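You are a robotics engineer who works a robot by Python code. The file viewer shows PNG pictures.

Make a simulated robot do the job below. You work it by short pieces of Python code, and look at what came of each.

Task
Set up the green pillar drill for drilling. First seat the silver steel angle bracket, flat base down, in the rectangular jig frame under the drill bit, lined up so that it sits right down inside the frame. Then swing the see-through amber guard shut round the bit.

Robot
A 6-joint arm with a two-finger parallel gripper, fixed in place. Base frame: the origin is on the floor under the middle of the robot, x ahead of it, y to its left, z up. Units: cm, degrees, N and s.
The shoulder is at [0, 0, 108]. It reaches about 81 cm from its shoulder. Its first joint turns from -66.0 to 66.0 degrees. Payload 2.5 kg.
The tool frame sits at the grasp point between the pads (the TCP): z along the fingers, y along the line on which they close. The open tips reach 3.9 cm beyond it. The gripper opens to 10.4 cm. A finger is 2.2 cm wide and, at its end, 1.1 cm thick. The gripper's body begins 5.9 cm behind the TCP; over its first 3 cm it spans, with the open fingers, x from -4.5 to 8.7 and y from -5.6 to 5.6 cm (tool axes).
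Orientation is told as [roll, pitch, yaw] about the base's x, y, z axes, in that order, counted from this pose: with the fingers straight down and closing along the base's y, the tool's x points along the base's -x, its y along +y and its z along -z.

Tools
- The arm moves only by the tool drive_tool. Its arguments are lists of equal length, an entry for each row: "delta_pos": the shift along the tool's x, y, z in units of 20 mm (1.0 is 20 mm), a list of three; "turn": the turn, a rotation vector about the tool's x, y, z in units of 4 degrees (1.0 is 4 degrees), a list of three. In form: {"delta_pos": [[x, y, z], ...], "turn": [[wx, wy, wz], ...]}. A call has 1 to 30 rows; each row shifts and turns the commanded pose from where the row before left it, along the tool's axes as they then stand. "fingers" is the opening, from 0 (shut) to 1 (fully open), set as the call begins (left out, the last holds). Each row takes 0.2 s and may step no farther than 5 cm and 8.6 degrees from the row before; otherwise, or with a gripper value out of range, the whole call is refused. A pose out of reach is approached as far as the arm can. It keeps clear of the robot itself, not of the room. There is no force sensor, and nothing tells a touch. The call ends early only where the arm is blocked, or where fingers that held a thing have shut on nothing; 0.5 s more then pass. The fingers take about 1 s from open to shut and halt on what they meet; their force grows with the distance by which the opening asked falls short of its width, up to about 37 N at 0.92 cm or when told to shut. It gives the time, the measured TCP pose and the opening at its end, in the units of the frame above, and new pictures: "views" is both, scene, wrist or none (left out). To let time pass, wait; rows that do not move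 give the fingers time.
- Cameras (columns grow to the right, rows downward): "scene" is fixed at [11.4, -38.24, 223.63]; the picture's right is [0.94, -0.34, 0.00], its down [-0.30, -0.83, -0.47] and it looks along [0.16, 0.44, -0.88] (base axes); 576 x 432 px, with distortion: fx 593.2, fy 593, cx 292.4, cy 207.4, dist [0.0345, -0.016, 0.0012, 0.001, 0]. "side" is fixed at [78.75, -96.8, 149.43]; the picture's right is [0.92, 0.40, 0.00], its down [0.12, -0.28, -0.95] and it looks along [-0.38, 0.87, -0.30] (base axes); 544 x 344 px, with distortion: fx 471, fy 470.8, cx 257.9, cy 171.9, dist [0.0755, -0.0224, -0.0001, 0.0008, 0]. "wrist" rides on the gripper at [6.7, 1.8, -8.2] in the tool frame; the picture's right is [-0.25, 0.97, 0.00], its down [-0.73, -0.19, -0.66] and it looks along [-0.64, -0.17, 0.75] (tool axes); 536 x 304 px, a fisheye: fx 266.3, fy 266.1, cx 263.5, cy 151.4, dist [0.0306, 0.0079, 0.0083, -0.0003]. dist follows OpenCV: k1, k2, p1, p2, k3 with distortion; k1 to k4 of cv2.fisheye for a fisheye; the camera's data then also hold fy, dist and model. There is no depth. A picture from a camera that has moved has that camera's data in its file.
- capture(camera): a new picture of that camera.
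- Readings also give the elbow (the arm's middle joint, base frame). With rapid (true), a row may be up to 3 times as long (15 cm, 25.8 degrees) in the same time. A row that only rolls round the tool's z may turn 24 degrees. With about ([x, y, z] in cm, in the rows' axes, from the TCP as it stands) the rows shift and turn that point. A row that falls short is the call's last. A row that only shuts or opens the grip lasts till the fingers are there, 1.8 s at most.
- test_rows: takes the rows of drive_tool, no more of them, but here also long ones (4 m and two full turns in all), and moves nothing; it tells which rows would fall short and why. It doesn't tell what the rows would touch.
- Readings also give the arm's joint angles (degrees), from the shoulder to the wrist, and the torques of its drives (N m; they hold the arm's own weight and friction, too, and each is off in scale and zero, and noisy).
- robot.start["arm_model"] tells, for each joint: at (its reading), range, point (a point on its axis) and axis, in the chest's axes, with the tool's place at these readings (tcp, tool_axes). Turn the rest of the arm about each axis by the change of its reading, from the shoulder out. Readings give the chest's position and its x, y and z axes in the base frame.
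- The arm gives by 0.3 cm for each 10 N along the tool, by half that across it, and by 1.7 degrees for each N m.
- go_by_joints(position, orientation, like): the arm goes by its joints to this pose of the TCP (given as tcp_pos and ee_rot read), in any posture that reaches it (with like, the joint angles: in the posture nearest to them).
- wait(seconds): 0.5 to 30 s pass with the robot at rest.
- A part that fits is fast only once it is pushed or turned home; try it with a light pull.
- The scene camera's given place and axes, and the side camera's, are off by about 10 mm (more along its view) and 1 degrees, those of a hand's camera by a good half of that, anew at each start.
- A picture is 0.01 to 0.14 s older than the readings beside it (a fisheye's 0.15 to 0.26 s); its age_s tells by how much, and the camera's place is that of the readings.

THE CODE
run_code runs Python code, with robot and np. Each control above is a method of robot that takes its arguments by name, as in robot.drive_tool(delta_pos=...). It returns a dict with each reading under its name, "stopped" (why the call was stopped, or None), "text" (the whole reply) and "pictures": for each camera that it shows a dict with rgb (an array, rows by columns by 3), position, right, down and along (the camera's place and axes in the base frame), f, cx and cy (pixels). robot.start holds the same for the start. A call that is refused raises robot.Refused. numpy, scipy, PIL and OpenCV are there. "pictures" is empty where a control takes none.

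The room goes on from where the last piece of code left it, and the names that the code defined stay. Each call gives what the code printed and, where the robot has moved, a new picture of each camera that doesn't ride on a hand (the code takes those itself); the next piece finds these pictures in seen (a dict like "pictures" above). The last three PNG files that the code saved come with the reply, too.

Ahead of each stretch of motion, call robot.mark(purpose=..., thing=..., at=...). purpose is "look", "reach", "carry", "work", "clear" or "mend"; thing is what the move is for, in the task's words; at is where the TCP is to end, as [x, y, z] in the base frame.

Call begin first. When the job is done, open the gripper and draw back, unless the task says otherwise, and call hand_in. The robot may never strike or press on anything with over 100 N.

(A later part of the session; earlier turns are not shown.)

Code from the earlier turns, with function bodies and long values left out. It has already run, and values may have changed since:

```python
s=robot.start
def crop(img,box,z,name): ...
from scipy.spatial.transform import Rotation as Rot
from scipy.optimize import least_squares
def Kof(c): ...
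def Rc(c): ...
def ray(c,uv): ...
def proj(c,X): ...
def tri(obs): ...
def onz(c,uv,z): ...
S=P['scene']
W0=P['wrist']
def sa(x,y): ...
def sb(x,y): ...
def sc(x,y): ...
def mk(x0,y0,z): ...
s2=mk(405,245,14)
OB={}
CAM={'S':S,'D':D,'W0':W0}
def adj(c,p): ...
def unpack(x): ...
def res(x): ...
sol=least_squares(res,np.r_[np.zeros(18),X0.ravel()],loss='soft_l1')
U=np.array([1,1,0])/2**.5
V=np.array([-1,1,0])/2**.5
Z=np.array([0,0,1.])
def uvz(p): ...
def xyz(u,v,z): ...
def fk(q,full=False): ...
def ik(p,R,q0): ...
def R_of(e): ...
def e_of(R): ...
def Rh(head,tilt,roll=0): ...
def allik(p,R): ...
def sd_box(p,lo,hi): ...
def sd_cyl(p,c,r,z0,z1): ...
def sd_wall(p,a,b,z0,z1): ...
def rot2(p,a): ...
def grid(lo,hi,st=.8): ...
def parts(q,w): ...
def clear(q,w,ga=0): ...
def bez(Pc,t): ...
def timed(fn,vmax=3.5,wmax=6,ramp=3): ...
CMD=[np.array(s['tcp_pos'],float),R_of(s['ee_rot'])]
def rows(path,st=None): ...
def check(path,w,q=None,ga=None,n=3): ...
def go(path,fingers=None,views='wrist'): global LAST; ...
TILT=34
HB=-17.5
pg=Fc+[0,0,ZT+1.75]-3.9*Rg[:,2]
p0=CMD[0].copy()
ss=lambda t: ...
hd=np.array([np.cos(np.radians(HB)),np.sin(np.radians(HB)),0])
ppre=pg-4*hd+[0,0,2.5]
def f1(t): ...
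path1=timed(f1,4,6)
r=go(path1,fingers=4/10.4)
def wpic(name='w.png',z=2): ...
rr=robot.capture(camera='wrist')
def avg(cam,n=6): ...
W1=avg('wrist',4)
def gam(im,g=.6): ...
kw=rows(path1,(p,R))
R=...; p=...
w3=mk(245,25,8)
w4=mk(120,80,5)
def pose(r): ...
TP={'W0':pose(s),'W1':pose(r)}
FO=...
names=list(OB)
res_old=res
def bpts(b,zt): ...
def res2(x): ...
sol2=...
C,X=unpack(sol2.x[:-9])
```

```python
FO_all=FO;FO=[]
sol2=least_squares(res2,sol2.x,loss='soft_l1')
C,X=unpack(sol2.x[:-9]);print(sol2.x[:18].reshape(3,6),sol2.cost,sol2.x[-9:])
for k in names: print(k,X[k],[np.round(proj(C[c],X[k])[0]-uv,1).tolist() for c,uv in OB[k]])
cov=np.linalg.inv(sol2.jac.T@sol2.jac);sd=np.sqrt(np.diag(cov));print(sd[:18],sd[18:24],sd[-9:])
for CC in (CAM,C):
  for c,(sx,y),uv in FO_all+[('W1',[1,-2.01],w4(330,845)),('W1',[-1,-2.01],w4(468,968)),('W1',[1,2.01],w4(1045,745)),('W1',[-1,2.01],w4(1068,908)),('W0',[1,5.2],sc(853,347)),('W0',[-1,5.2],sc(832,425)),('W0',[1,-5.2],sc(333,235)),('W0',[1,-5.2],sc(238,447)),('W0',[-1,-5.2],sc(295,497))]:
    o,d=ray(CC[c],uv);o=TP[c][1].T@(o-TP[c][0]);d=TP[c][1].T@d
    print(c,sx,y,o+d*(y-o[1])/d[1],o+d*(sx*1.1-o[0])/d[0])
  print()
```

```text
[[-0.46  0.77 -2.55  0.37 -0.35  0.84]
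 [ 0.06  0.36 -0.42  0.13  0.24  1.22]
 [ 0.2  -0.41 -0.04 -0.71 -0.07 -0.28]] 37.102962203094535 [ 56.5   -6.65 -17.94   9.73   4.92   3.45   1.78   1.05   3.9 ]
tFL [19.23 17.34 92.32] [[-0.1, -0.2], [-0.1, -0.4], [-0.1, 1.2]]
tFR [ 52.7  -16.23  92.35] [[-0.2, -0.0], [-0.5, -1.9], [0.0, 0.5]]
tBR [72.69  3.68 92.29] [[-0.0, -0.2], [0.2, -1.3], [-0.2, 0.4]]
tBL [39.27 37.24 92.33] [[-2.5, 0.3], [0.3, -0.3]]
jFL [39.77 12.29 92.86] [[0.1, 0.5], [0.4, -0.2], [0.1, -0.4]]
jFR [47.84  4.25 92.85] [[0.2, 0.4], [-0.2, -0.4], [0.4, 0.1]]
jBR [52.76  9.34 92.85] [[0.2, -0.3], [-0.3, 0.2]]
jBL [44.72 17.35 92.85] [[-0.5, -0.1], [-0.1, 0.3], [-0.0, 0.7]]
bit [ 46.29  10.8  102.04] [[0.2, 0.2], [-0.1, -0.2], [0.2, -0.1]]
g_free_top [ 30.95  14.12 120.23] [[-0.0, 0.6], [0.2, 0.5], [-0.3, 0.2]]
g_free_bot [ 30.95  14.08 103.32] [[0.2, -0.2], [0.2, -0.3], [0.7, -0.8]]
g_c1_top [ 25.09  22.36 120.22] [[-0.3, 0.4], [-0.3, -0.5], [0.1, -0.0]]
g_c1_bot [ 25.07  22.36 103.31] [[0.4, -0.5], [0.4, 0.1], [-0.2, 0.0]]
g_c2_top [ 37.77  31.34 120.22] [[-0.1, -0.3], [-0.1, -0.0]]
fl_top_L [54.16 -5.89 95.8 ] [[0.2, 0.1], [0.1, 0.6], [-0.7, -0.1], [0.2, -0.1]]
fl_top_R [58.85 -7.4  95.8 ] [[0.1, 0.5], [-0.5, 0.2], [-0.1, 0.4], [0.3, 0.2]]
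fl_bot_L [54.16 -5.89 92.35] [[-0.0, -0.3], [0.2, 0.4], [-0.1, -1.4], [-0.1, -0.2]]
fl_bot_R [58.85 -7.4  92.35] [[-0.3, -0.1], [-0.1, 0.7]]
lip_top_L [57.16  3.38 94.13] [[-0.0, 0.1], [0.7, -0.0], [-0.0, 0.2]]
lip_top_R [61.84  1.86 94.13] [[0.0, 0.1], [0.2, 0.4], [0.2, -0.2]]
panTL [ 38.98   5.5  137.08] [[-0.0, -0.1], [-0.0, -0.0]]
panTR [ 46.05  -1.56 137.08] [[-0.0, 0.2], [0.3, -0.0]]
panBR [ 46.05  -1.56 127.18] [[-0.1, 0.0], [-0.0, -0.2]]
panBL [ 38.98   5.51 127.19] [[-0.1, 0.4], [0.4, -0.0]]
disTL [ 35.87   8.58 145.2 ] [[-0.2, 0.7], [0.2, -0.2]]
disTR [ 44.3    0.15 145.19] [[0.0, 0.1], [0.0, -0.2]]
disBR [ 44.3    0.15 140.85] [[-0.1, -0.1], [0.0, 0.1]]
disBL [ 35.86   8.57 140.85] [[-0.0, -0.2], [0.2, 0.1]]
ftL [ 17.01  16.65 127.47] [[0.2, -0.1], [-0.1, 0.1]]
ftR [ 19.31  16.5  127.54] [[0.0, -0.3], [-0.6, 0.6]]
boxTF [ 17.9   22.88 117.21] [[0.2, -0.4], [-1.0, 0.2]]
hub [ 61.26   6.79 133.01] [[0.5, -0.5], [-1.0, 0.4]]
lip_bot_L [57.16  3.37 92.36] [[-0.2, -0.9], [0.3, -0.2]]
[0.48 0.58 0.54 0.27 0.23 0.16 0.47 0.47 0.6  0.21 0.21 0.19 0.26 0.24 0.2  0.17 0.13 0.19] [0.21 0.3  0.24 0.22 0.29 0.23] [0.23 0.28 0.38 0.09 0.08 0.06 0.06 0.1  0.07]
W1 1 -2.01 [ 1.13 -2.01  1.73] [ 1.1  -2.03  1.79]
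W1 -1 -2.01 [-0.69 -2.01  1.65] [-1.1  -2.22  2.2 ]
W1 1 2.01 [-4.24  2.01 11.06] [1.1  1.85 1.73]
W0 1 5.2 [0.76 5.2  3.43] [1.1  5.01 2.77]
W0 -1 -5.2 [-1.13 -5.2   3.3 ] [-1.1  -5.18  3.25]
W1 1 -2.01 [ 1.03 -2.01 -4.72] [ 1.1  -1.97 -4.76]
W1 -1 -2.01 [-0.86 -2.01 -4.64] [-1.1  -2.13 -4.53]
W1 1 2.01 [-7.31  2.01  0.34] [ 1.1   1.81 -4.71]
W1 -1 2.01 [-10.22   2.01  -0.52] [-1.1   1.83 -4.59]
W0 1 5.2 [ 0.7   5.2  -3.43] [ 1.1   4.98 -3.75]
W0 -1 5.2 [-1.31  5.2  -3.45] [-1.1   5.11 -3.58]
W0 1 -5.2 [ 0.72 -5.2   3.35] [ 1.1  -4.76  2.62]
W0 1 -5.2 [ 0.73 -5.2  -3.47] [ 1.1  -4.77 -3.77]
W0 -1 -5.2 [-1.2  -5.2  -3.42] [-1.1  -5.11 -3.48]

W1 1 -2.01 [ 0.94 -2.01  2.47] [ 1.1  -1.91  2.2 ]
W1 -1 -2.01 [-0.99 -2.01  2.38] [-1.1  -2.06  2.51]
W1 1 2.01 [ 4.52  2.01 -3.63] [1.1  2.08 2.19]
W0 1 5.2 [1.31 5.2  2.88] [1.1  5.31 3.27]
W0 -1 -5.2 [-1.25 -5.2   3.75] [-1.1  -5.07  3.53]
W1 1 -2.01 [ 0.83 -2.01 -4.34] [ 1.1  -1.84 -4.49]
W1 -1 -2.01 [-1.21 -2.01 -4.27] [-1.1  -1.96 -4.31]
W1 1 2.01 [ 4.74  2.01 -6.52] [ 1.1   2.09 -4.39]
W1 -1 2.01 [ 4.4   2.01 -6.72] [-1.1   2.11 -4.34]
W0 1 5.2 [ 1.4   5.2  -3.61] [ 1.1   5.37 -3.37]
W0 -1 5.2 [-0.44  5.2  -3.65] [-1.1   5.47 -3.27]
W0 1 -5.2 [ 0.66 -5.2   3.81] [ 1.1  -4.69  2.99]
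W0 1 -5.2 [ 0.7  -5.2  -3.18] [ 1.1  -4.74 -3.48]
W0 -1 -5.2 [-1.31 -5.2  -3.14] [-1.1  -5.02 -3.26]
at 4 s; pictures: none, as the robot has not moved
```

```python
PW=sol2.x[12:18].copy();PS=sol2.x[:6].copy();PD=sol2.x[6:12].copy();Sc,Dc=C['S'],C['D']
ZT=92.33;HB=-17.9
hd=np.array([np.cos(np.radians(HB)),np.sin(np.radians(HB)),0]);ld=np.cross(Z,hd)
Fc=np.array([56.5,-6.65,0])+.19*ld
Rg=Rh(HB,TILT);pg=Fc-.6*hd+(ZT+3.5)*Z
pa=CMD[0].copy()
def f2(t): return bez([pa,pg-1.8*hd+2.0*Z,pg],t),Rh(-17.5+(HB+17.5)*t,TILT)
path2=timed(f2,1.8,6,2);q=check(path2,3);print(pg)
robot.mark(purpose='reach',thing='silver steel angle bracket',at=pg.round(1).tolist())
r=go(path2,fingers=2.6/10.4)
W2=wpic(z=3);TP['W2']=pose(r)
D2=avg('side',4);crop(D2['rgb'],(270,200,380,310),9,'a.png')
print(TP['W2'][1].T@(W2['position']-TP['W2'][0]))
```

```text
0 [ -7.5 -14.2  99.7] [  1.  31. 106. -47.  15.  52.] 0.0 [('wrist-head', 1.8), ('fore-head', 2.7), ('fore-knobs', 3.1)]
1 [ -7.2 -15.   99.2] [  2.  32. 105. -46.  15.  50.] 0.0 [('wrist-head', 2.1), ('fore-head', 2.7), ('fing-table', 3.1)]
2 [ -6.7 -16.2  98.5] [  2.  35. 102. -44.  16.  48.] 0.0 [('fing-table', 2.3), ('wrist-head', 2.5), ('fore-head', 2.7)]
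3 [ -6.2 -17.3  97.7] [  3.  37.  99. -42.  16.  46.] 0.0 [('fing-table', 1.6), ('fore-head', 2.8), ('wrist-head', 3.1)]
4 [ -5.7 -18.4  96.8] [  3.  40.  96. -41.  16.  45.] 0.0 [('fing-table', 0.7), ('fore-head', 3.0), ('fore-knobs', 3.4)]
5 [ -5.3 -19.   96.2] [  3.  41.  95. -41.  16.  44.] 0.0 [('fing-table', 0.0), ('fore-head', 3.1), ('fore-knobs', 3.6)]
6 [ -5.2 -19.3  95.8] [  3.  42.  94. -41.  16.  44.] 0.0 [('fing-table', -0.3), ('fore-head', 3.2), ('cam-table', 3.5)]
[55.99 -6.28 95.83]
clock: 6.1
tcp_pos: [56.06, -6.21, 95.87]
ee_rot: [0.2, -33.9, -17.9]
width: 2.59
joint angles: [3.4, 42.3, 0.0, 93.4, -39.4, 15.8, 42.8]
joint torques: [0.43, -12.96, 0.43, -4.33, -0.11, -0.42, -0.05]
elbow: [24.37, -1.6, 130.53]
joints allow a turn about the tool's z of: [130.0, -220.0]
chest position: [0.05, 0.01, 107.99]
chest axes: [[1.0, 0.0, 0.0], [0.0, 1.0, 0.0], [0.0, 0.0, 1.0]]
stopped None err [0.07 0.07 0.04] [0.19 0.04 0.11]
[ 6.64  1.78 -8.26]
at 6 s; pictures: scene, side, w.png, a.png
```

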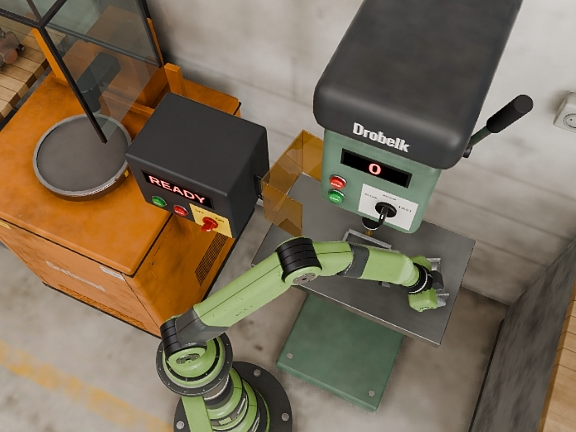

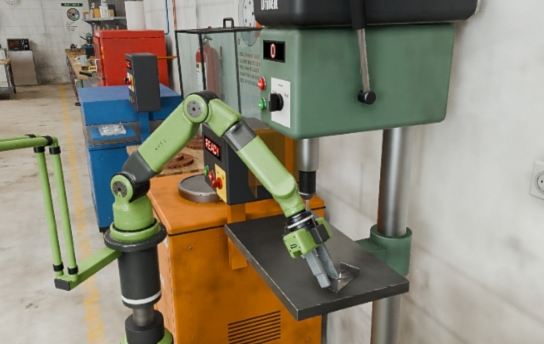

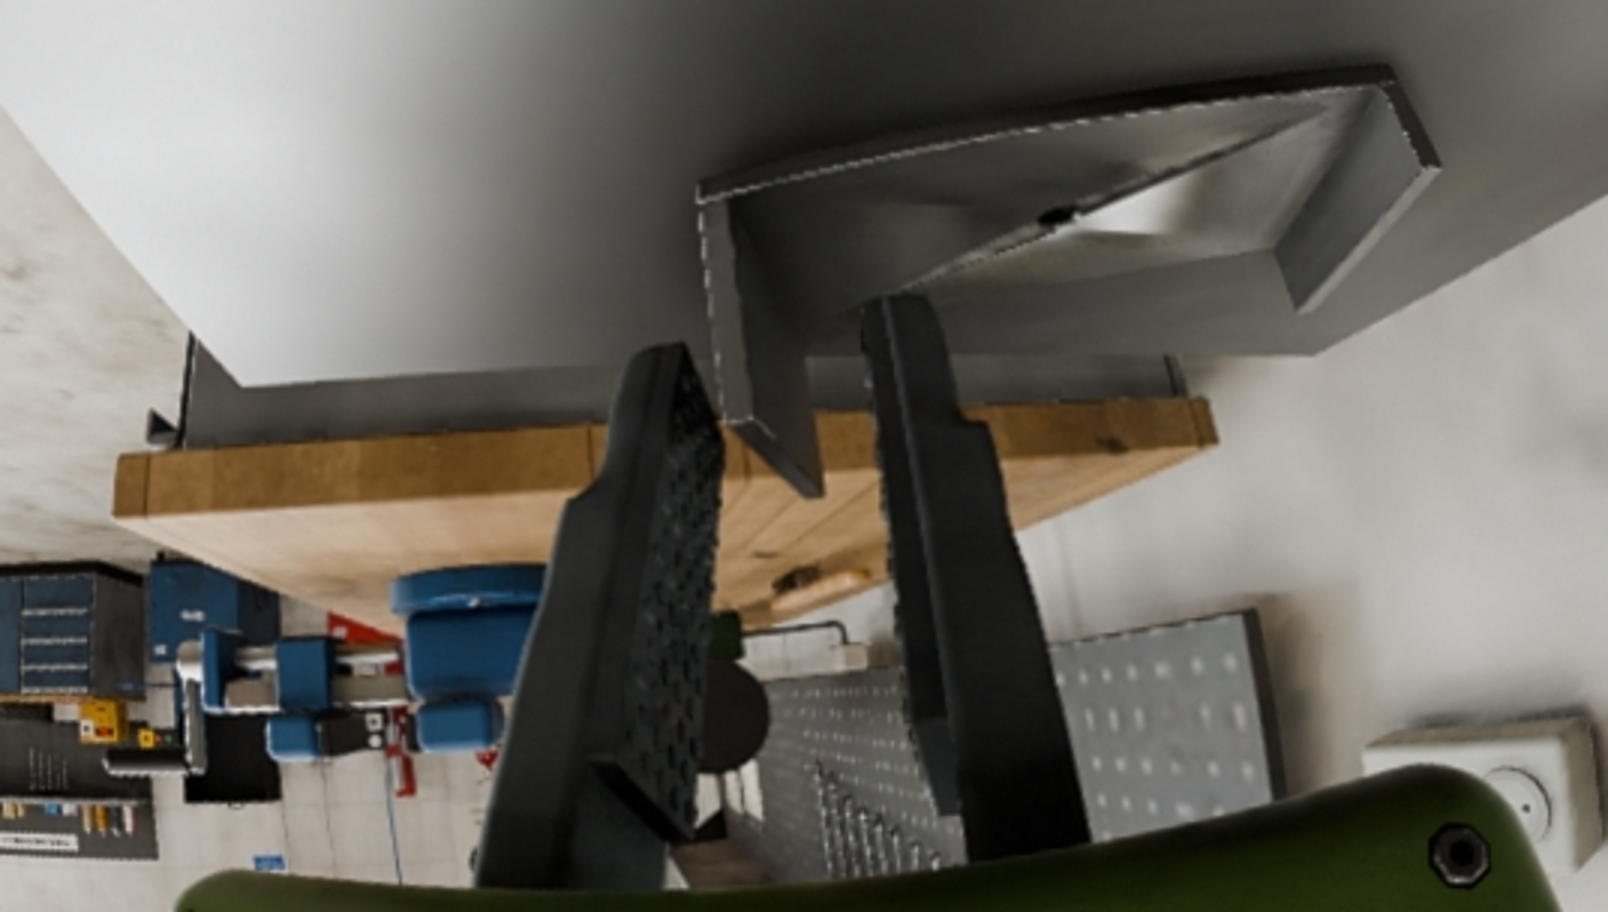

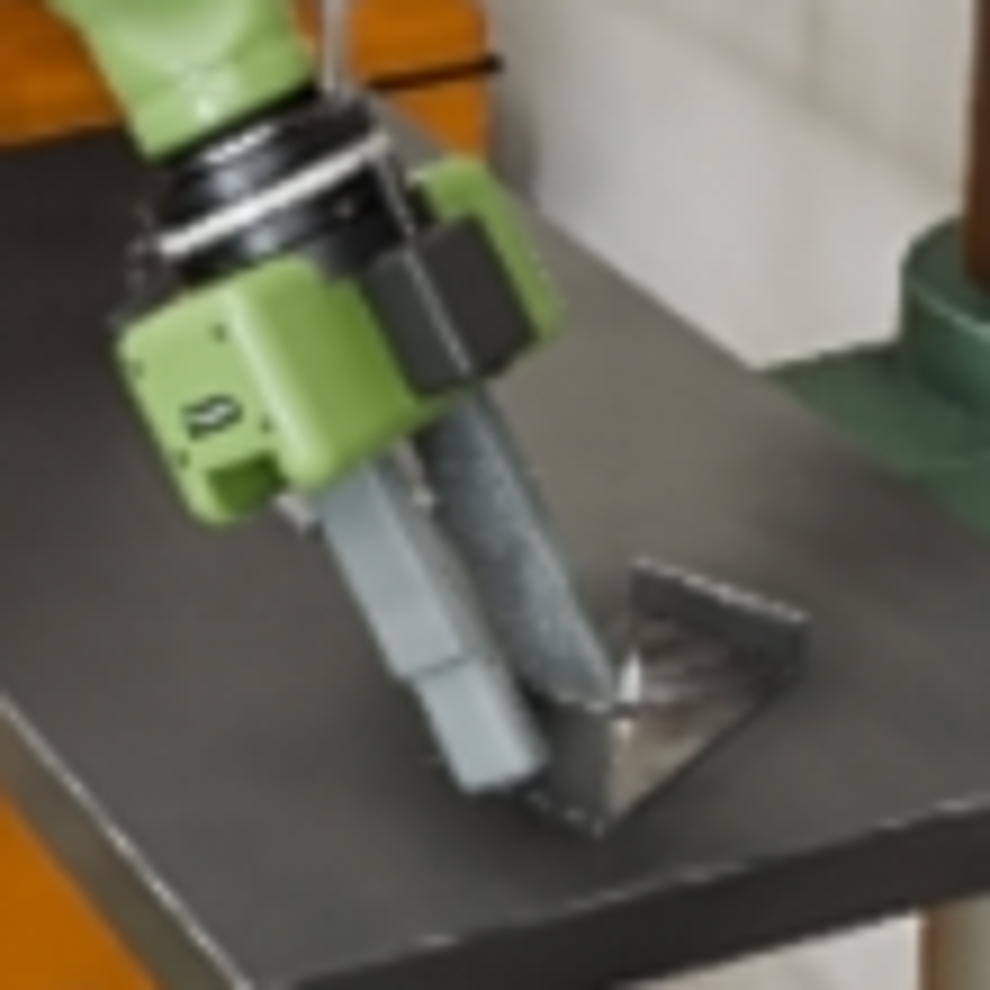

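```python
W2=avg('wrist',4);CAM['W2']=W2
crop(gam(W2['rgb']),(215,45,335,180),8,'a.png')
crop(gam(W2['rgb']),(395,10,495,115),10,'b.png')
c=adj(W2,PW)
for k in bpts(sol2.x[-9:-2],ZT): print(k,(proj(c,X[k])[0]+.5)*3-.5)
```

```text
fl_bot_L [684.92 168.85]
fl_bot_R [771.88 313.97]
fl_top_L [711.68 417.16]
fl_top_R [798.46 495.04]
lip_bot_L [1378.7    50.68]
lip_top_L [1434.69  156.42]
lip_top_R [1304.51  305.2 ]
at 6 s; pictures: a.png, b.png
```

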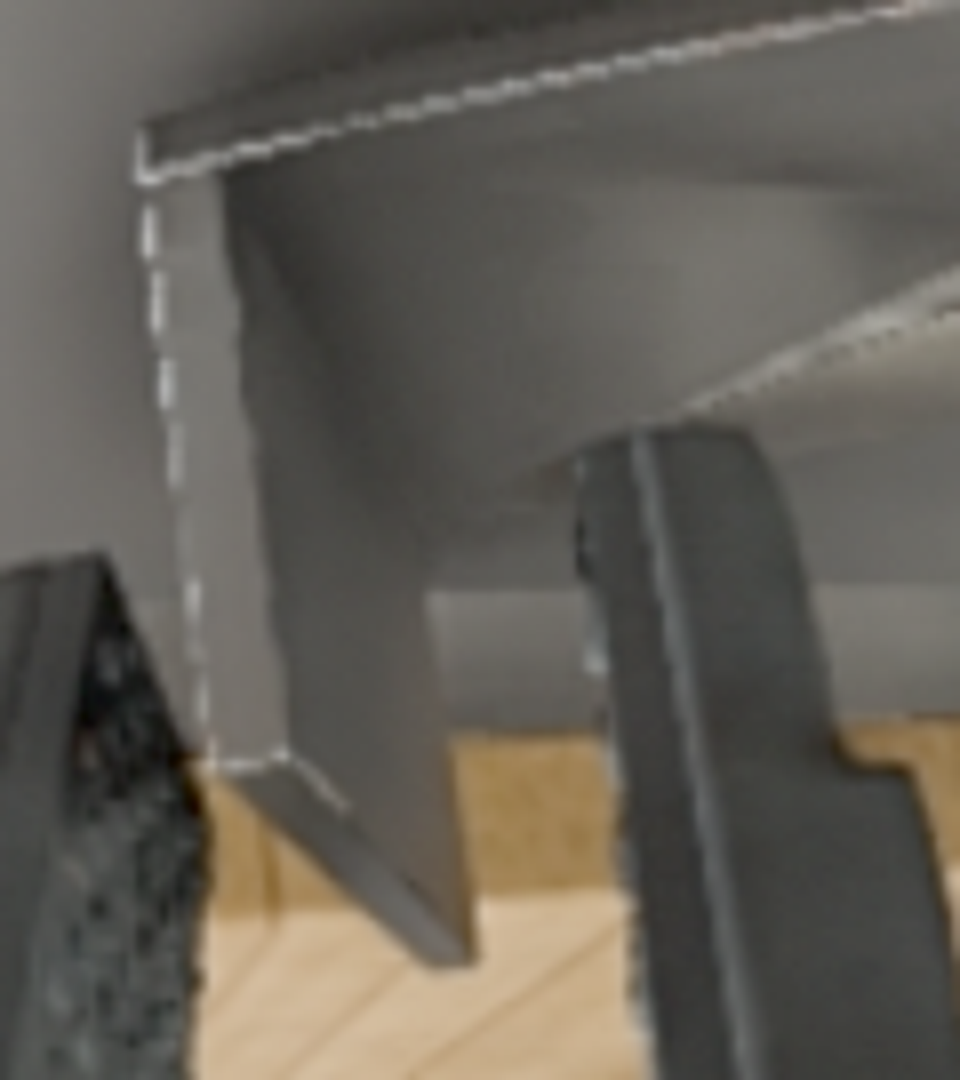

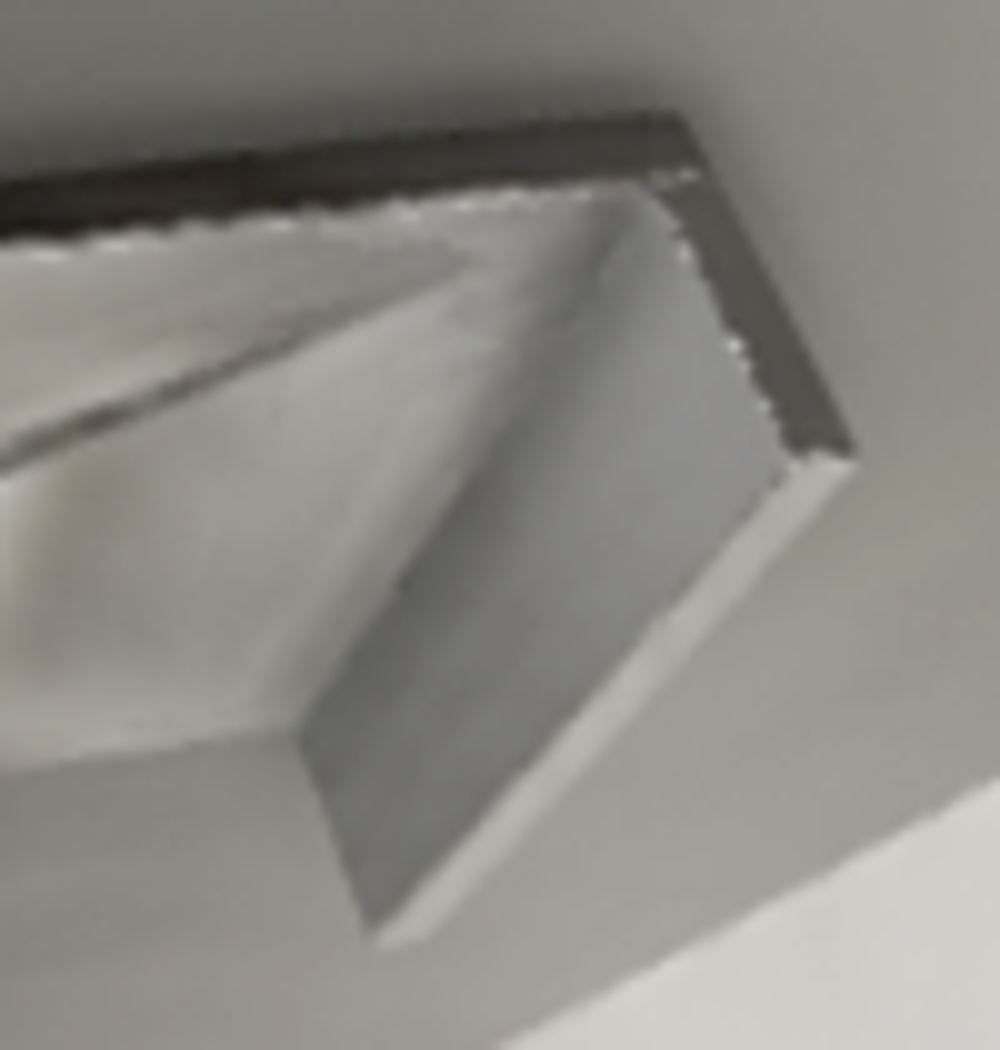

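```python
w5=mk(215,45,8);w6=mk(395,10,10);f3=mk(0,0,3)
for k,uv in {'fl_bot_L':w5(138,124),'fl_top_L':w5(205,773),'fl_top_R':w5(428,971),'lip_bot_L':w6(681,110),'lip_top_L':w6(860,456),'lip_top_R':w6(423,940),'tFR':f3(242,387),'tBR':f3(1314,355)}.items(): OB[k].append(('W2',uv))
WN=['W0','W1','W2'];DN={k:np.zeros(6) for k in WN}
def unpack(x):
    C={k:(adj(c,x[0:6]) if k=='S' else adj(c,x[6:12]) if k=='D' else adj(adj(c,DN[k]),x[12:18])) for k,c in CAM.items()}
    return C,dict(zip(names,x[18:].reshape(-1,3)))
# pads: symmetric about the tool's axis, their z free for each opening
PO={'W0':[(1,5.2,0,sc(724,143)),(-1,-5.2,0,sc(361,287)),(1,-5.2,0,sc(333,235)),(1,5.2,1,sc(853,347)),(-1,5.2,1,sc(832,425)),(1,-5.2,1,sc(238,447)),(-1,-5.2,1,sc(295,497))],
'W1':[(1,-2.01,0,w4(476,170)),(-1,-2.01,0,w4(543,328)),(1,2.01,0,w4(909,74)),(1,-2.01,1,w4(330,845)),(-1,-2.01,1,w4(468,968)),(1,2.01,1,w4(1045,745)),(-1,2.01,1,w4(1068,908))],
'W2':[(1,-1.3,0,w5(105,551)),(-1,-1.3,0,w5(213,822)),(1,1.3,0,w5(577,450)),(1,-1.3,1,f3(617,757)),(-1,-1.3,1,f3(694,833)),(1,1.3,1,f3(910,727)),(-1,1.3,1,f3(938,816))]}
def res3(x):
    n=len(WN)
    for i,k in enumerate(WN): DN[k]=x[6*i:6*i+6]
    pz=x[6*n:6*n+5];y=x[6*n+5:];r_=list(res2(y));C,X=unpack(y[:-9])
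    for k in WN: r_+=list(DN[k]/[.07,.07,.07,.1,.1,.1])
    for i,k in enumerate(PO):
        for sx,yy,e,uv in PO[k]:
            Rt=TP[k][1];c0=adj(CAM[k],DN[k]);Rt=Rc(c0)@Rc(W0).T@TP['W0'][1];pt=c0['position']-Rt@[6.7,1.8,-8.2]
            r_+=list((proj(C[k],pt+Rt@[sx*pz[3],yy,pz[i]-e*pz[4]])[0]-uv)/1.5)
    return np.array(r_)
sol3=least_squares(res3,np.r_[np.zeros(18),3.6,2.4,2.1,1,6.8,sol2.x],loss='soft_l1');res3(sol3.x)
y=sol3.x[23:];C,X=unpack(y[:-9]);print(sol3.x[:23],'\n',y[:18].reshape(3,6),sol3.cost,y[-9:])
for k in names: print(k,X[k],[np.round(proj(C[c],X[k])[0]-uv,1).tolist() for c,uv in OB[k]])
print(res3(sol3.x)[-42:]*1.5)
p,R=TP['W2']
for k in bpts(y[-9:-2],ZT): print(k,R.T@(X[k]-p))
print('pad low corner',p+R@[1.05,0,sol3.x[20]],p+R@[-1.05,0,sol3.x[20]])
```

```text
[-0.01  0.    0.01  0.   -0.02  0.02  0.07  0.04  0.   -0.03  0.07 -0.02 -0.03 -0.05 -0.02 -0.01 -0.06 -0.09  3.43  2.26  2.03  1.01  6.73] 
 [[-0.39  0.94 -2.48  0.39 -0.38  0.79]
 [ 0.06  0.43 -0.42  0.15  0.19  1.19]
 [-0.03 -0.42 -0.08 -0.74  0.05 -0.25]] 50.15439851045434 [ 56.46  -6.76 -17.77   9.78   4.91   3.4    1.76   1.05   3.9 ]
tFL [19.2  17.2  92.37] [[-0.2, -0.3], [-0.1, -0.5], [-0.1, 1.3]]
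tFR [ 52.65 -16.26  92.4 ] [[-0.4, -0.2], [-0.5, -2.2], [0.4, 0.4], [-0.2, 0.4]]
tBR [72.6   3.66 92.35] [[-0.2, -0.4], [0.2, -1.5], [-0.1, 0.2], [-0.1, 0.1]]
tBL [39.2  37.1  92.38] [[-2.5, 0.3], [0.4, -0.3]]
jFL [39.72 12.16 92.9 ] [[0.1, 0.5], [0.4, -0.2], [0.1, -0.4]]
jFR [47.8   4.14 92.89] [[0.2, 0.4], [-0.2, -0.4], [0.5, 0.1]]
jBR [52.7   9.23 92.9 ] [[0.2, -0.3], [-0.3, 0.2]]
jBL [44.67 17.23 92.89] [[-0.5, -0.1], [-0.1, 0.3], [-0.0, 0.6]]
bit [ 46.24  10.66 102.08] [[0.2, 0.2], [-0.1, -0.2], [0.2, -0.1]]
g_free_top [ 30.9   13.95 120.25] [[-0.0, 0.7], [0.1, 0.4], [-0.2, 0.3]]
g_free_bot [ 30.9   13.92 103.36] [[0.2, -0.1], [0.1, -0.4], [0.6, -0.7]]
g_c1_top [ 25.04  22.18 120.24] [[-0.4, 0.4], [-0.3, -0.5], [0.2, -0.0]]
g_c1_bot [ 25.02  22.19 103.36] [[0.4, -0.5], [0.3, 0.1], [-0.3, 0.1]]
g_c2_top [ 37.72  31.16 120.25] [[0.0, -0.3], [-0.1, -0.1]]
fl_top_L [54.12 -6.01 95.81] [[0.3, 0.3], [0.1, 0.7], [-0.7, -0.1], [-0.0, -0.2], [0.4, 0.1]]
fl_top_R [58.8  -7.51 95.8 ] [[0.1, 0.6], [-0.5, 0.3], [-0.1, 0.3], [0.0, -0.1], [0.2, 0.2]]
fl_bot_L [54.13 -6.01 92.41] [[0.1, -0.2], [0.3, 0.3], [-0.1, -1.3], [-0.2, 0.4], [-0.2, -0.6]]
fl_bot_R [58.8  -7.51 92.4 ] [[-0.2, -0.0], [-0.1, 0.7]]
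lip_top_L [57.1   3.3  94.15] [[-0.1, 0.1], [0.7, -0.0], [0.1, 0.3], [-0.0, 0.0]]
lip_top_R [61.79  1.8  94.16] [[-0.0, 0.0], [0.2, 0.3], [0.3, -0.3], [-0.1, -0.1]]
panTL [ 38.93   5.37 137.07] [[-0.1, -0.1], [0.0, -0.0]]
panTR [ 46.    -1.68 137.07] [[-0.0, 0.2], [0.3, -0.0]]
panBR [ 46.01  -1.68 127.18] [[-0.1, 0.1], [-0.0, -0.2]]
panBL [ 38.93   5.37 127.19] [[-0.1, 0.4], [0.4, -0.0]]
disTL [ 35.82   8.44 145.18] [[-0.2, 0.7], [0.2, -0.2]]
disTR [ 44.25   0.03 145.17] [[0.0, 0.1], [0.0, -0.2]]
disBR [ 44.25   0.02 140.84] [[-0.1, -0.1], [0.0, 0.0]]
disBL [ 35.82   8.43 140.84] [[-0.0, -0.2], [0.2, 0.1]]
ftL [ 16.99  16.5  127.47] [[0.2, -0.1], [0.0, 0.1]]
ftR [ 19.29  16.36 127.53] [[0.0, -0.4], [-0.5, 0.6]]
boxTF [ 17.87  22.7  117.23] [[0.2, -0.4], [-1.0, 0.2]]
hub [ 61.19   6.68 133.01] [[0.5, -0.5], [-1.0, 0.4]]
lip_bot_L [57.11  3.3  92.41] [[0.0, -0.4], [0.3, -0.3], [-0.2, -0.2]]
[ 1.37 -0.05 -0.11 -0.2  -1.74 -1.96  0.69  0.2  -0.16 -0.17 -1.82 -1.79 -0.91  0.26  1.    0.38  1.54  0.57  0.08  0.86  0.23 -2.1  -0.23  0.14 -0.24  1.2
 -1.34 -0.23  1.91  0.01  1.53 -1.16 -0.55  0.35  1.62  0.33  0.83  1.35 -1.12  0.11 -1.9  -0.62]
fl_bot_L [ 3.51 -0.41  1.81]
fl_bot_R [-0.56 -0.41  4.56]
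fl_top_L [ 1.62 -0.41 -1.01]
fl_top_R [-2.46 -0.4   1.73]
lip_bot_L [3.53 9.37 1.83]
lip_top_L [2.56 9.37 0.38]
lip_top_R [-1.53  9.37  3.12]
pad low corner [56.31 -6.28 93.6 ] [57.97 -6.82 94.77]
at 6 s; pictures: none, as the robot has not moved
```

```python
PW=y[12:18].copy();PS=y[:6].copy();PD=y[6:12].copy();Sc,Dc=C['S'],C['D'];ZT=92.4;BP=y[-9:-2].copy()
pg2=pg-.2*ld-.42*Z
robot.mark(purpose='reach',thing='silver steel angle bracket',at=pg2.round(1).tolist())
r=go([(pg2,Rg)])
r=go([(pg2,Rg)],fingers=0)
W3=avg('wrist',4);TP['W3']=pose(r);crop(gam(W3['rgb'],.8),(0,0,536,304),3,'w.png')
print(TP['W3'][1].T@(W3['position']-TP['W3'][0]))
```

```text
clock: 6.5
tcp_pos: [55.98, -6.43, 95.41]
ee_rot: [0.2, -33.9, -18.0]
width: 2.59
joint angles: [3.7, 42.7, 0.0, 93.7, -40.4, 15.1, 44.1]
joint torques: [0.35, -13.21, 0.42, -3.92, -0.27, -0.51, 0.0]
elbow: [24.23, -1.63, 130.29]
joints allow a turn about the tool's z of: [130.0, -220.0]
chest position: [0.05, 0.01, 107.99]
chest axes: [[1.0, 0.0, 0.0], [0.0, 1.0, 0.0], [0.0, 0.0, 1.0]]
stopped None err [0.05 0.05 0.  ] [0.19 0.04 0.01]
clock: 7.5
tcp_pos: [55.98, -6.45, 95.39]
ee_rot: [0.1, -33.9, -18.0]
width: 0.4
joint angles: [3.7, 42.7, 0.0, 93.7, -40.6, 15.1, 44.2]
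joint torques: [0.2, -13.51, 0.41, -4.43, -0.27, -0.49, 0.02]
elbow: [24.23, -1.63, 130.29]
joints allow a turn about the tool's z of: [130.0, -220.0]
chest position: [0.05, 0.01, 107.99]
chest axes: [[1.0, 0.0, 0.0], [0.0, 1.0, 0.0], [0.0, 0.0, 1.0]]
stopped None err [ 0.05  0.03 -0.02] [ 0.11  0.07 -0.04]
[ 6.74  1.77 -8.3 ]
at 8 s; pictures: scene, side, w.png
```

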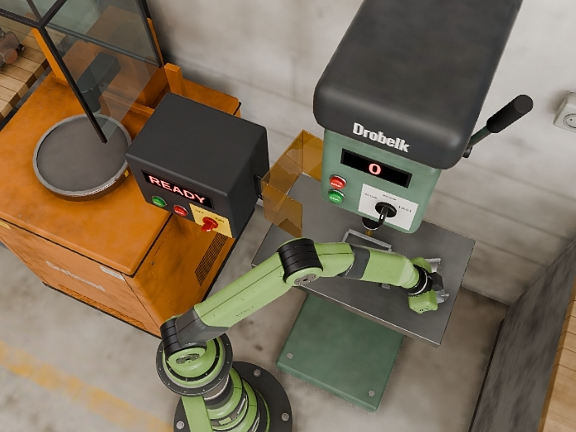

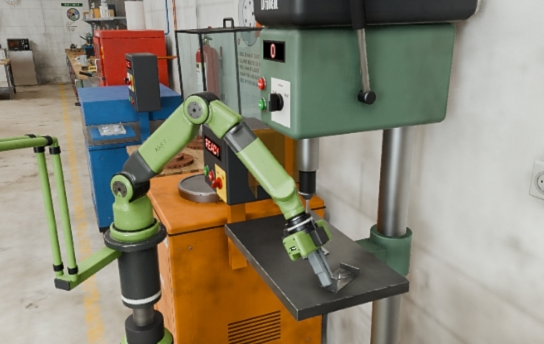

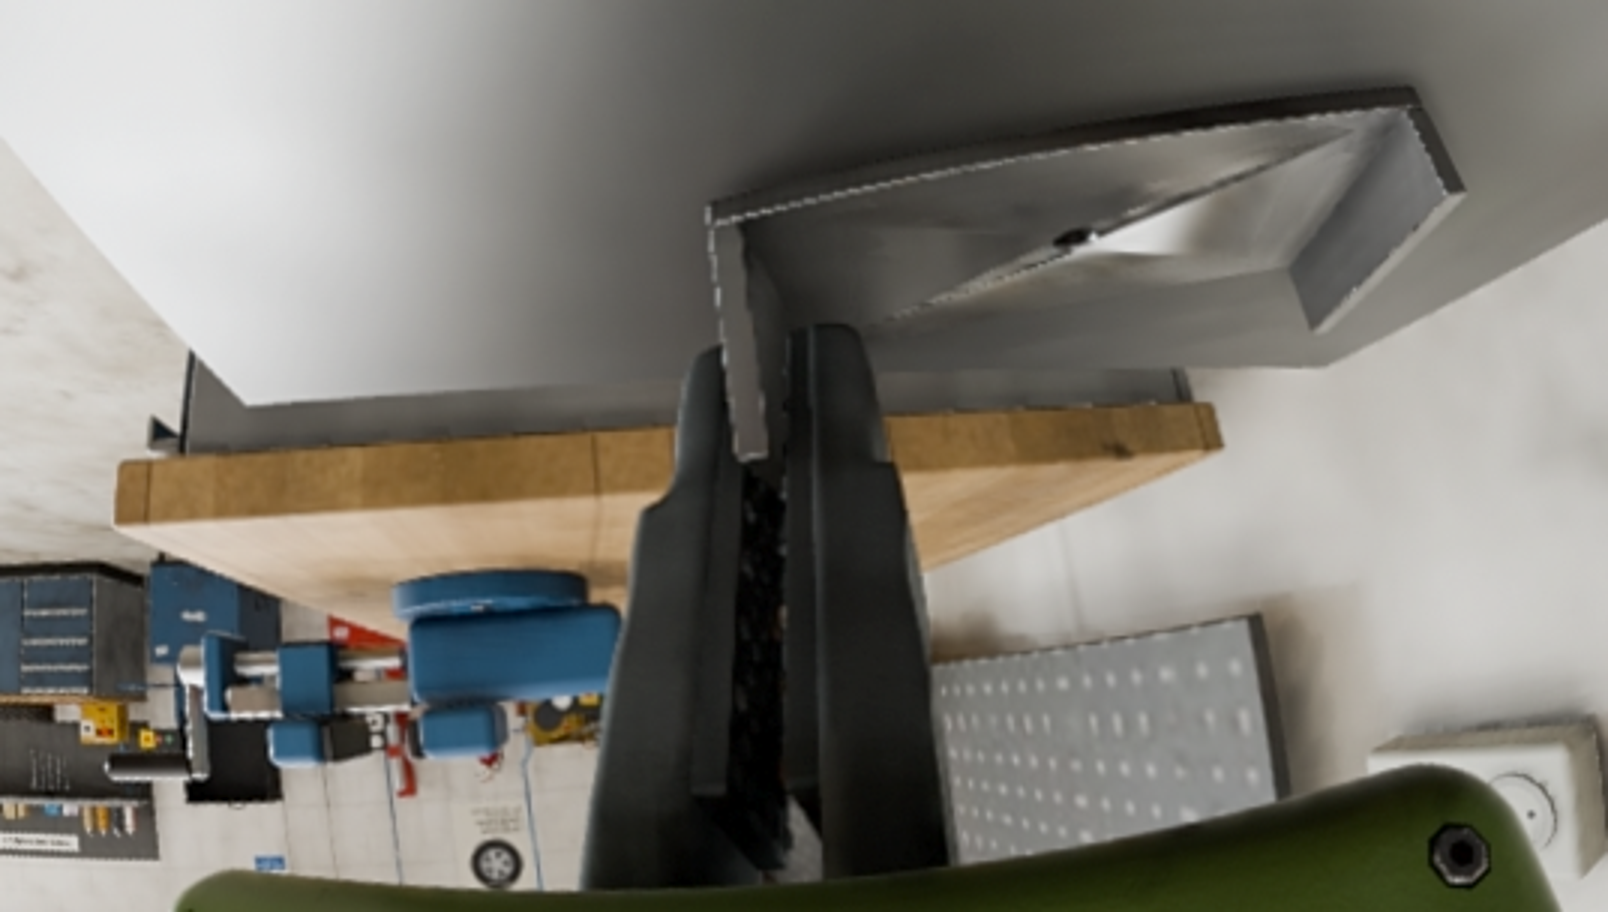

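```python
J0=np.array([46.22,10.69,0])
def tipz(w): return np.interp(w,[0,2.6,4,10.4],[1.7,2.1,2.35,3.6])
def parts(q,w):
    p,R,fr=fk(q,1);h=w/2;tz=tipz(w)+.2
    f=np.r_[grid([-1.1,h,tz-2.7],[1.1,h+1.2,tz],.5),grid([-1.1,h,-5.9],[1.1,h+1.7,tz-2.7],.5)]
    return {'fing':(np.r_[f,f*[1,-1,1]]@R.T+p,0),'body':(np.r_[grid([-2.6,-5.6,-11],[2.6,5.6,-5.9]),grid([-4.5,-2,-10],[0,2,-5.9])]@R.T+p,0),
       'cam':(grid([2,-.7,-11],[8.7,4.3,-5.9])@R.T+p,0),'neck':(np.linspace(p-12.5*R[:,2],fr[5],8),3.5),'wrist':(fr[5][None],5.5),
       'fore':(np.linspace(fr[3],fr[5],20),4.7),'upper':(np.linspace(fr[1],fr[3],20),5.5)}
HP=45.15;Rp=Rh(HP,TILT)
pplace=xyz(-.58,-4.69,pg2[2]);phov=pplace-1.6*U-.6*V+1.9*Z
def f3p(t):
    a=ss(t) if False else t
    p=bez([pg2,pg2+3.2*Z,xyz(-5,-15,pg2[2]+2.8),xyz(-4,-7,pg2[2]+2.4),phov],t)
    k=ss((t-.12)/.88)
    return p,Rh(HB+(HP-HB)*k,TILT-3*np.sin(np.pi*k))
path3=timed(f3p,2.2,5,3);q=check(path3,.4,n=4)
print(robot.test_rows(**rows(path3))['text'])
check([(pplace+1.2*Z,Rp),(pplace,Rp)],2,q,n=5)
```

```text
0 [ -5.3 -19.   95.9] [  4.  42.  94. -40.  16.  43.] 0.0 [('fing-table', 1.3), ('fore-head', 3.5), ('cam-table', 3.6), ('fore-knobs', 3.9)]
1 [ -5.2 -18.5  96.9] [  3.  40.  95. -38.  17.  41.] 0.0 [('fing-table', 2.2), ('fore-head', 3.0), ('fore-knobs', 3.6), ('cam-table', 4.5)]
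2 [ -5.1 -17.6  97.5] [  3.  39.  96. -30.  16.  31.] 0.0 [('fing-table', 2.8), ('fore-head', 2.9), ('fore-knobs', 3.5), ('wrist-head', 4.2)]
3 [ -5.  -16.6  97.7] [  4.  38.  97. -18.  15.  15.] 0.0 [('fing-table', 3.1), ('fore-head', 3.1), ('fore-knobs', 3.6), ('wrist-head', 3.9)]
4 [ -4.9 -15.8  97.9] [ 4. 37. 99. -5. 14. -2.] 0.0 [('fing-table', 3.2), ('fore-head', 3.3), ('fore-knobs', 3.8), ('wrist-head', 3.9)]
5 [ -4.8 -14.9  97.9] [  4.  36. 100.   7.  15. -18.] 0.0 [('fing-table', 3.3), ('fore-head', 3.5), ('wrist-head', 3.9), ('fore-knobs', 4.0)]
6 [ -4.7 -14.   98. ] [  5.  35. 100.  17.  16. -33.] 0.0 [('fing-table', 3.3), ('fore-head', 3.7), ('wrist-head', 3.9), ('fore-knobs', 4.2)]
7 [ -4.6 -13.2  98. ] [  5.  35. 101.  25.  18. -46.] 0.0 [('fing-table', 3.3), ('fore-head', 4.0), ('wrist-head', 4.1), ('fore-knobs', 4.3)]
8 [ -4.4 -12.3  98. ] [  5.  35. 102.  32.  20. -58.] 0.0 [('fing-table', 3.3), ('fore-head', 4.2), ('wrist-head', 4.2), ('fore-knobs', 4.5)]
9 [ -4.3 -11.4  97.9] [  6.  34. 103.  37.  22. -68.] 0.0 [('fing-table', 3.3), ('body-chuck', 4.4), ('wrist-head', 4.4), ('fore-head', 4.4)]
10 [ -4.1 -10.5  97.9] [  6.  34. 104.  41.  24. -78.] 0.0 [('fing-table', 3.2), ('body-chuck', 3.8), ('wrist-head', 4.7), ('fore-head', 4.7)]
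11 [-3.9 -9.5 97.8] [  6.  34. 104.  44.  26. -86.] 0.0 [('fing-table', 3.2), ('body-chuck', 3.2), ('body-bit', 4.4), ('fore-head', 4.9)]
12 [-3.6 -8.5 97.7] [  6.  34. 105.  47.  29. -94.] 0.0 [('body-chuck', 2.9), ('fing-table', 3.1), ('body-bit', 3.9), ('fore-head', 5.1)]
13 [-3.3 -7.4 97.6] [   6.   34.  105.   49.   31. -101.] 0.0 [('body-chuck', 2.6), ('fing-table', 3.0), ('body-bit', 3.5), ('fore-head', 5.1)]
14 [-2.9 -6.5 97.5] [   5.   34.  106.   50.   33. -106.] 0.0 [('body-chuck', 2.5), ('fing-table', 2.9), ('body-bit', 3.2), ('fing-bit', 5.1)]
15 [-2.5 -5.7 97.4] [   5.   34.  106.   50.   34. -108.] 0.0 [('body-chuck', 2.3), ('fing-table', 2.8), ('body-bit', 3.0), ('fing-bit', 4.4)]
16 [-2.2 -5.3 97.3] [   4.   34.  106.   51.   34. -109.] 0.0 [('body-chuck', 1.9), ('fing-table', 2.7), ('body-bit', 2.7), ('fing-bit', 3.9)]
every row is in reach
0 [-0.6 -4.7 96.6] [   2.   36.  105.   52.   32. -107.] 0.0 [('body-chuck', 0.9), ('body-bit', 1.1), ('fing-table', 1.8), ('fing-bit', 2.3), ('neck-chuck', 3.2)]
1 [-0.6 -4.7 95.4] [   2.   38.  105.   56.   31. -111.] 0.0 [('fing-table', 0.6), ('body-bit', 1.1), ('body-chuck', 1.2), ('fing-bit', 2.8), ('cam-table', 3.0)]
at 8 s; pictures: scene, side
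```

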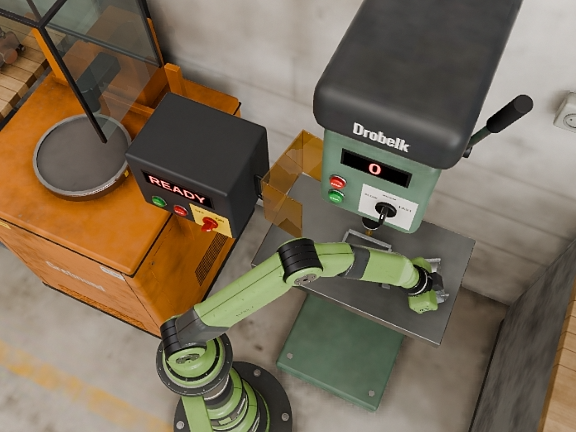

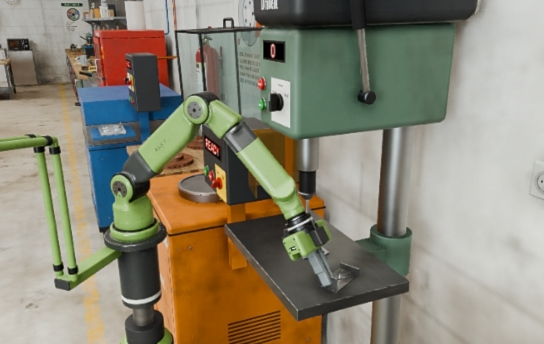

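```python
robot.mark(purpose='carry',thing='silver steel angle bracket',at=pplace.round(1).tolist())
r=go(path3)
W4=avg('wrist',4);TP['W4']=pose(r);crop(gam(W4['rgb'],.8),(0,0,536,304),3,'w.png')
D4=avg('side',4);crop(D4['rgb'],(245,165,355,275),9,'a.png')
print(TP['W4'][1].T@(W4['position']-TP['W4'][0]))
```

```text
clock: 11.3
tcp_pos: [48.26, 5.47, 97.37]
ee_rot: [0.0, -33.8, 45.0]
width: 0.4
joint angles: [4.0, 34.2, 0.0, 106.0, 50.5, 33.9, -108.0]
joint torques: [0.2, -12.92, 0.43, -4.06, 0.3, 0.25, 0.05]
elbow: [20.67, -1.24, 133.74]
joints allow a turn about the tool's z of: [280.0, -60.0]
chest position: [0.05, 0.01, 107.99]
chest axes: [[1.0, 0.0, 0.0], [0.0, 1.0, 0.0], [0.0, 0.0, 1.0]]
stopped None err [-0.16  0.06  0.06] [-0.14  0.14 -0.15]
[ 6.59  1.66 -8.17]
at 11 s; pictures: scene, side, w.png, a.png
```

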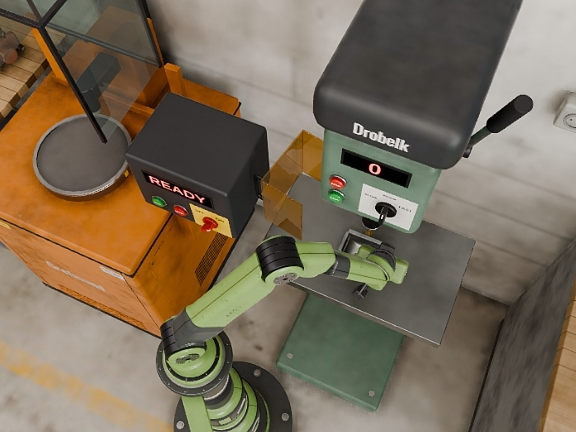

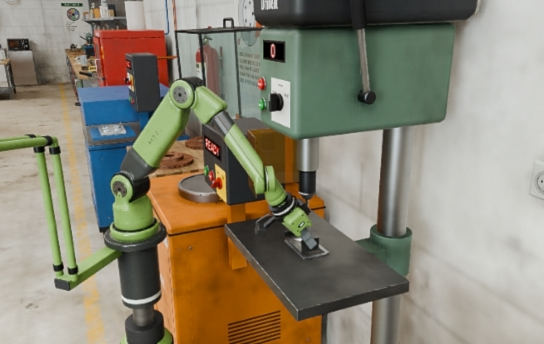

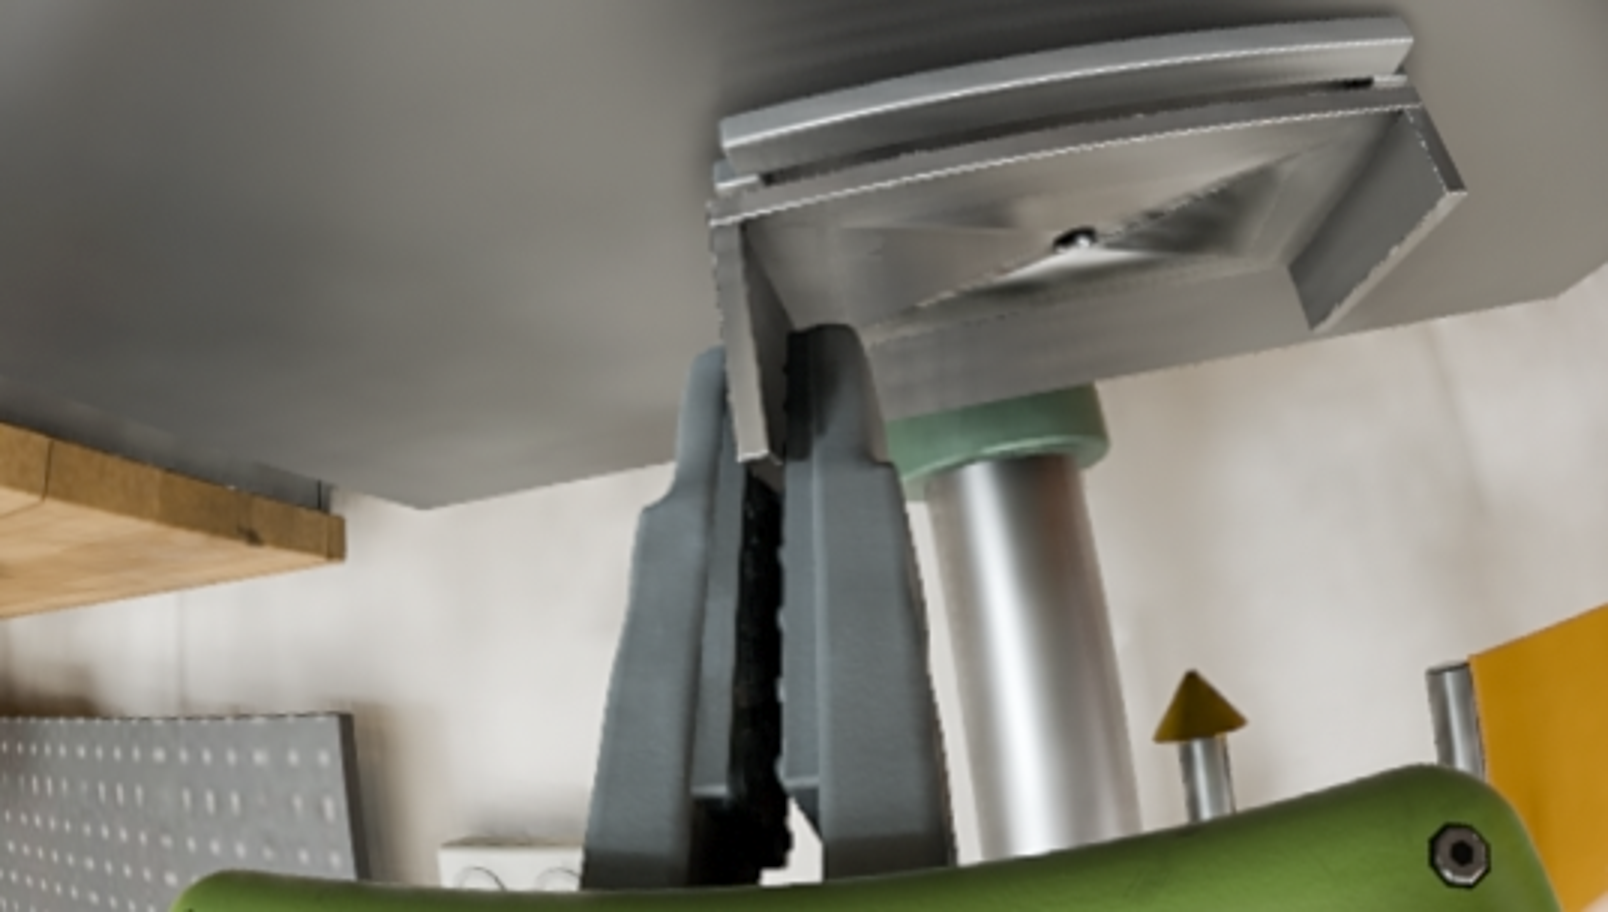

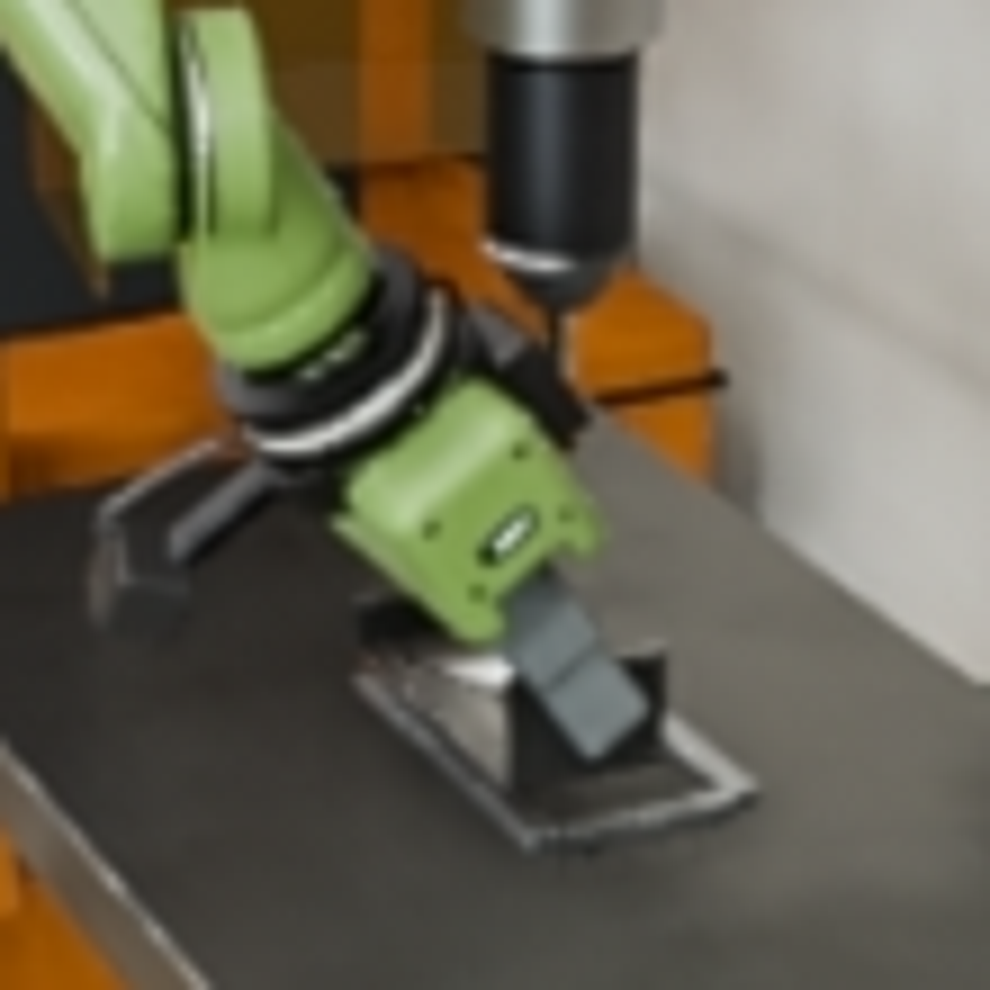

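```python
W4=avg('wrist',8)
crop(gam(W4['rgb'],.8),(228,28,288,83),16,'a.png')
crop(gam(W4['rgb'],.8),(428,0,488,50),16,'b.png')
crop(S['rgb'],(332,222,398,278),15,'c.png')
c4=adj(W4,PW)
for n,uv,z in (('barR top outer',(722,148),.55),('barR bot outer',(720,120),0),('barL top outer',(1413,42),.55),('barL bot',(1400,17),0),('innerR',(762,180),.2),('innerL',(1373,80),.2),('tBR',(422,510),0),('tBL',(1556,298),0)):
    print(n,uvz(onz(c4,f3(*uv),ZT+z)))
print(uvz(X['tBR']),uvz(X['tBL']))
```

```text
barR top outer [-3.28 -5.41 92.95]
barR bot outer [-3.25 -5.39 92.4 ]
barL top outer [-3.24  5.53 92.95]
barL bot [-3.21  5.6  92.4 ]
innerR [-1.76 -5.15 92.6 ]
innerL [-1.8  5.6 92.6]
tBR [ 13.71 -23.42  92.4 ]
tBL [14.03 23.39 92.4 ]
[ 13.68 -23.63  92.35] [13.71 23.63 92.38]
at 11 s; pictures: a.png, b.png, c.png
```

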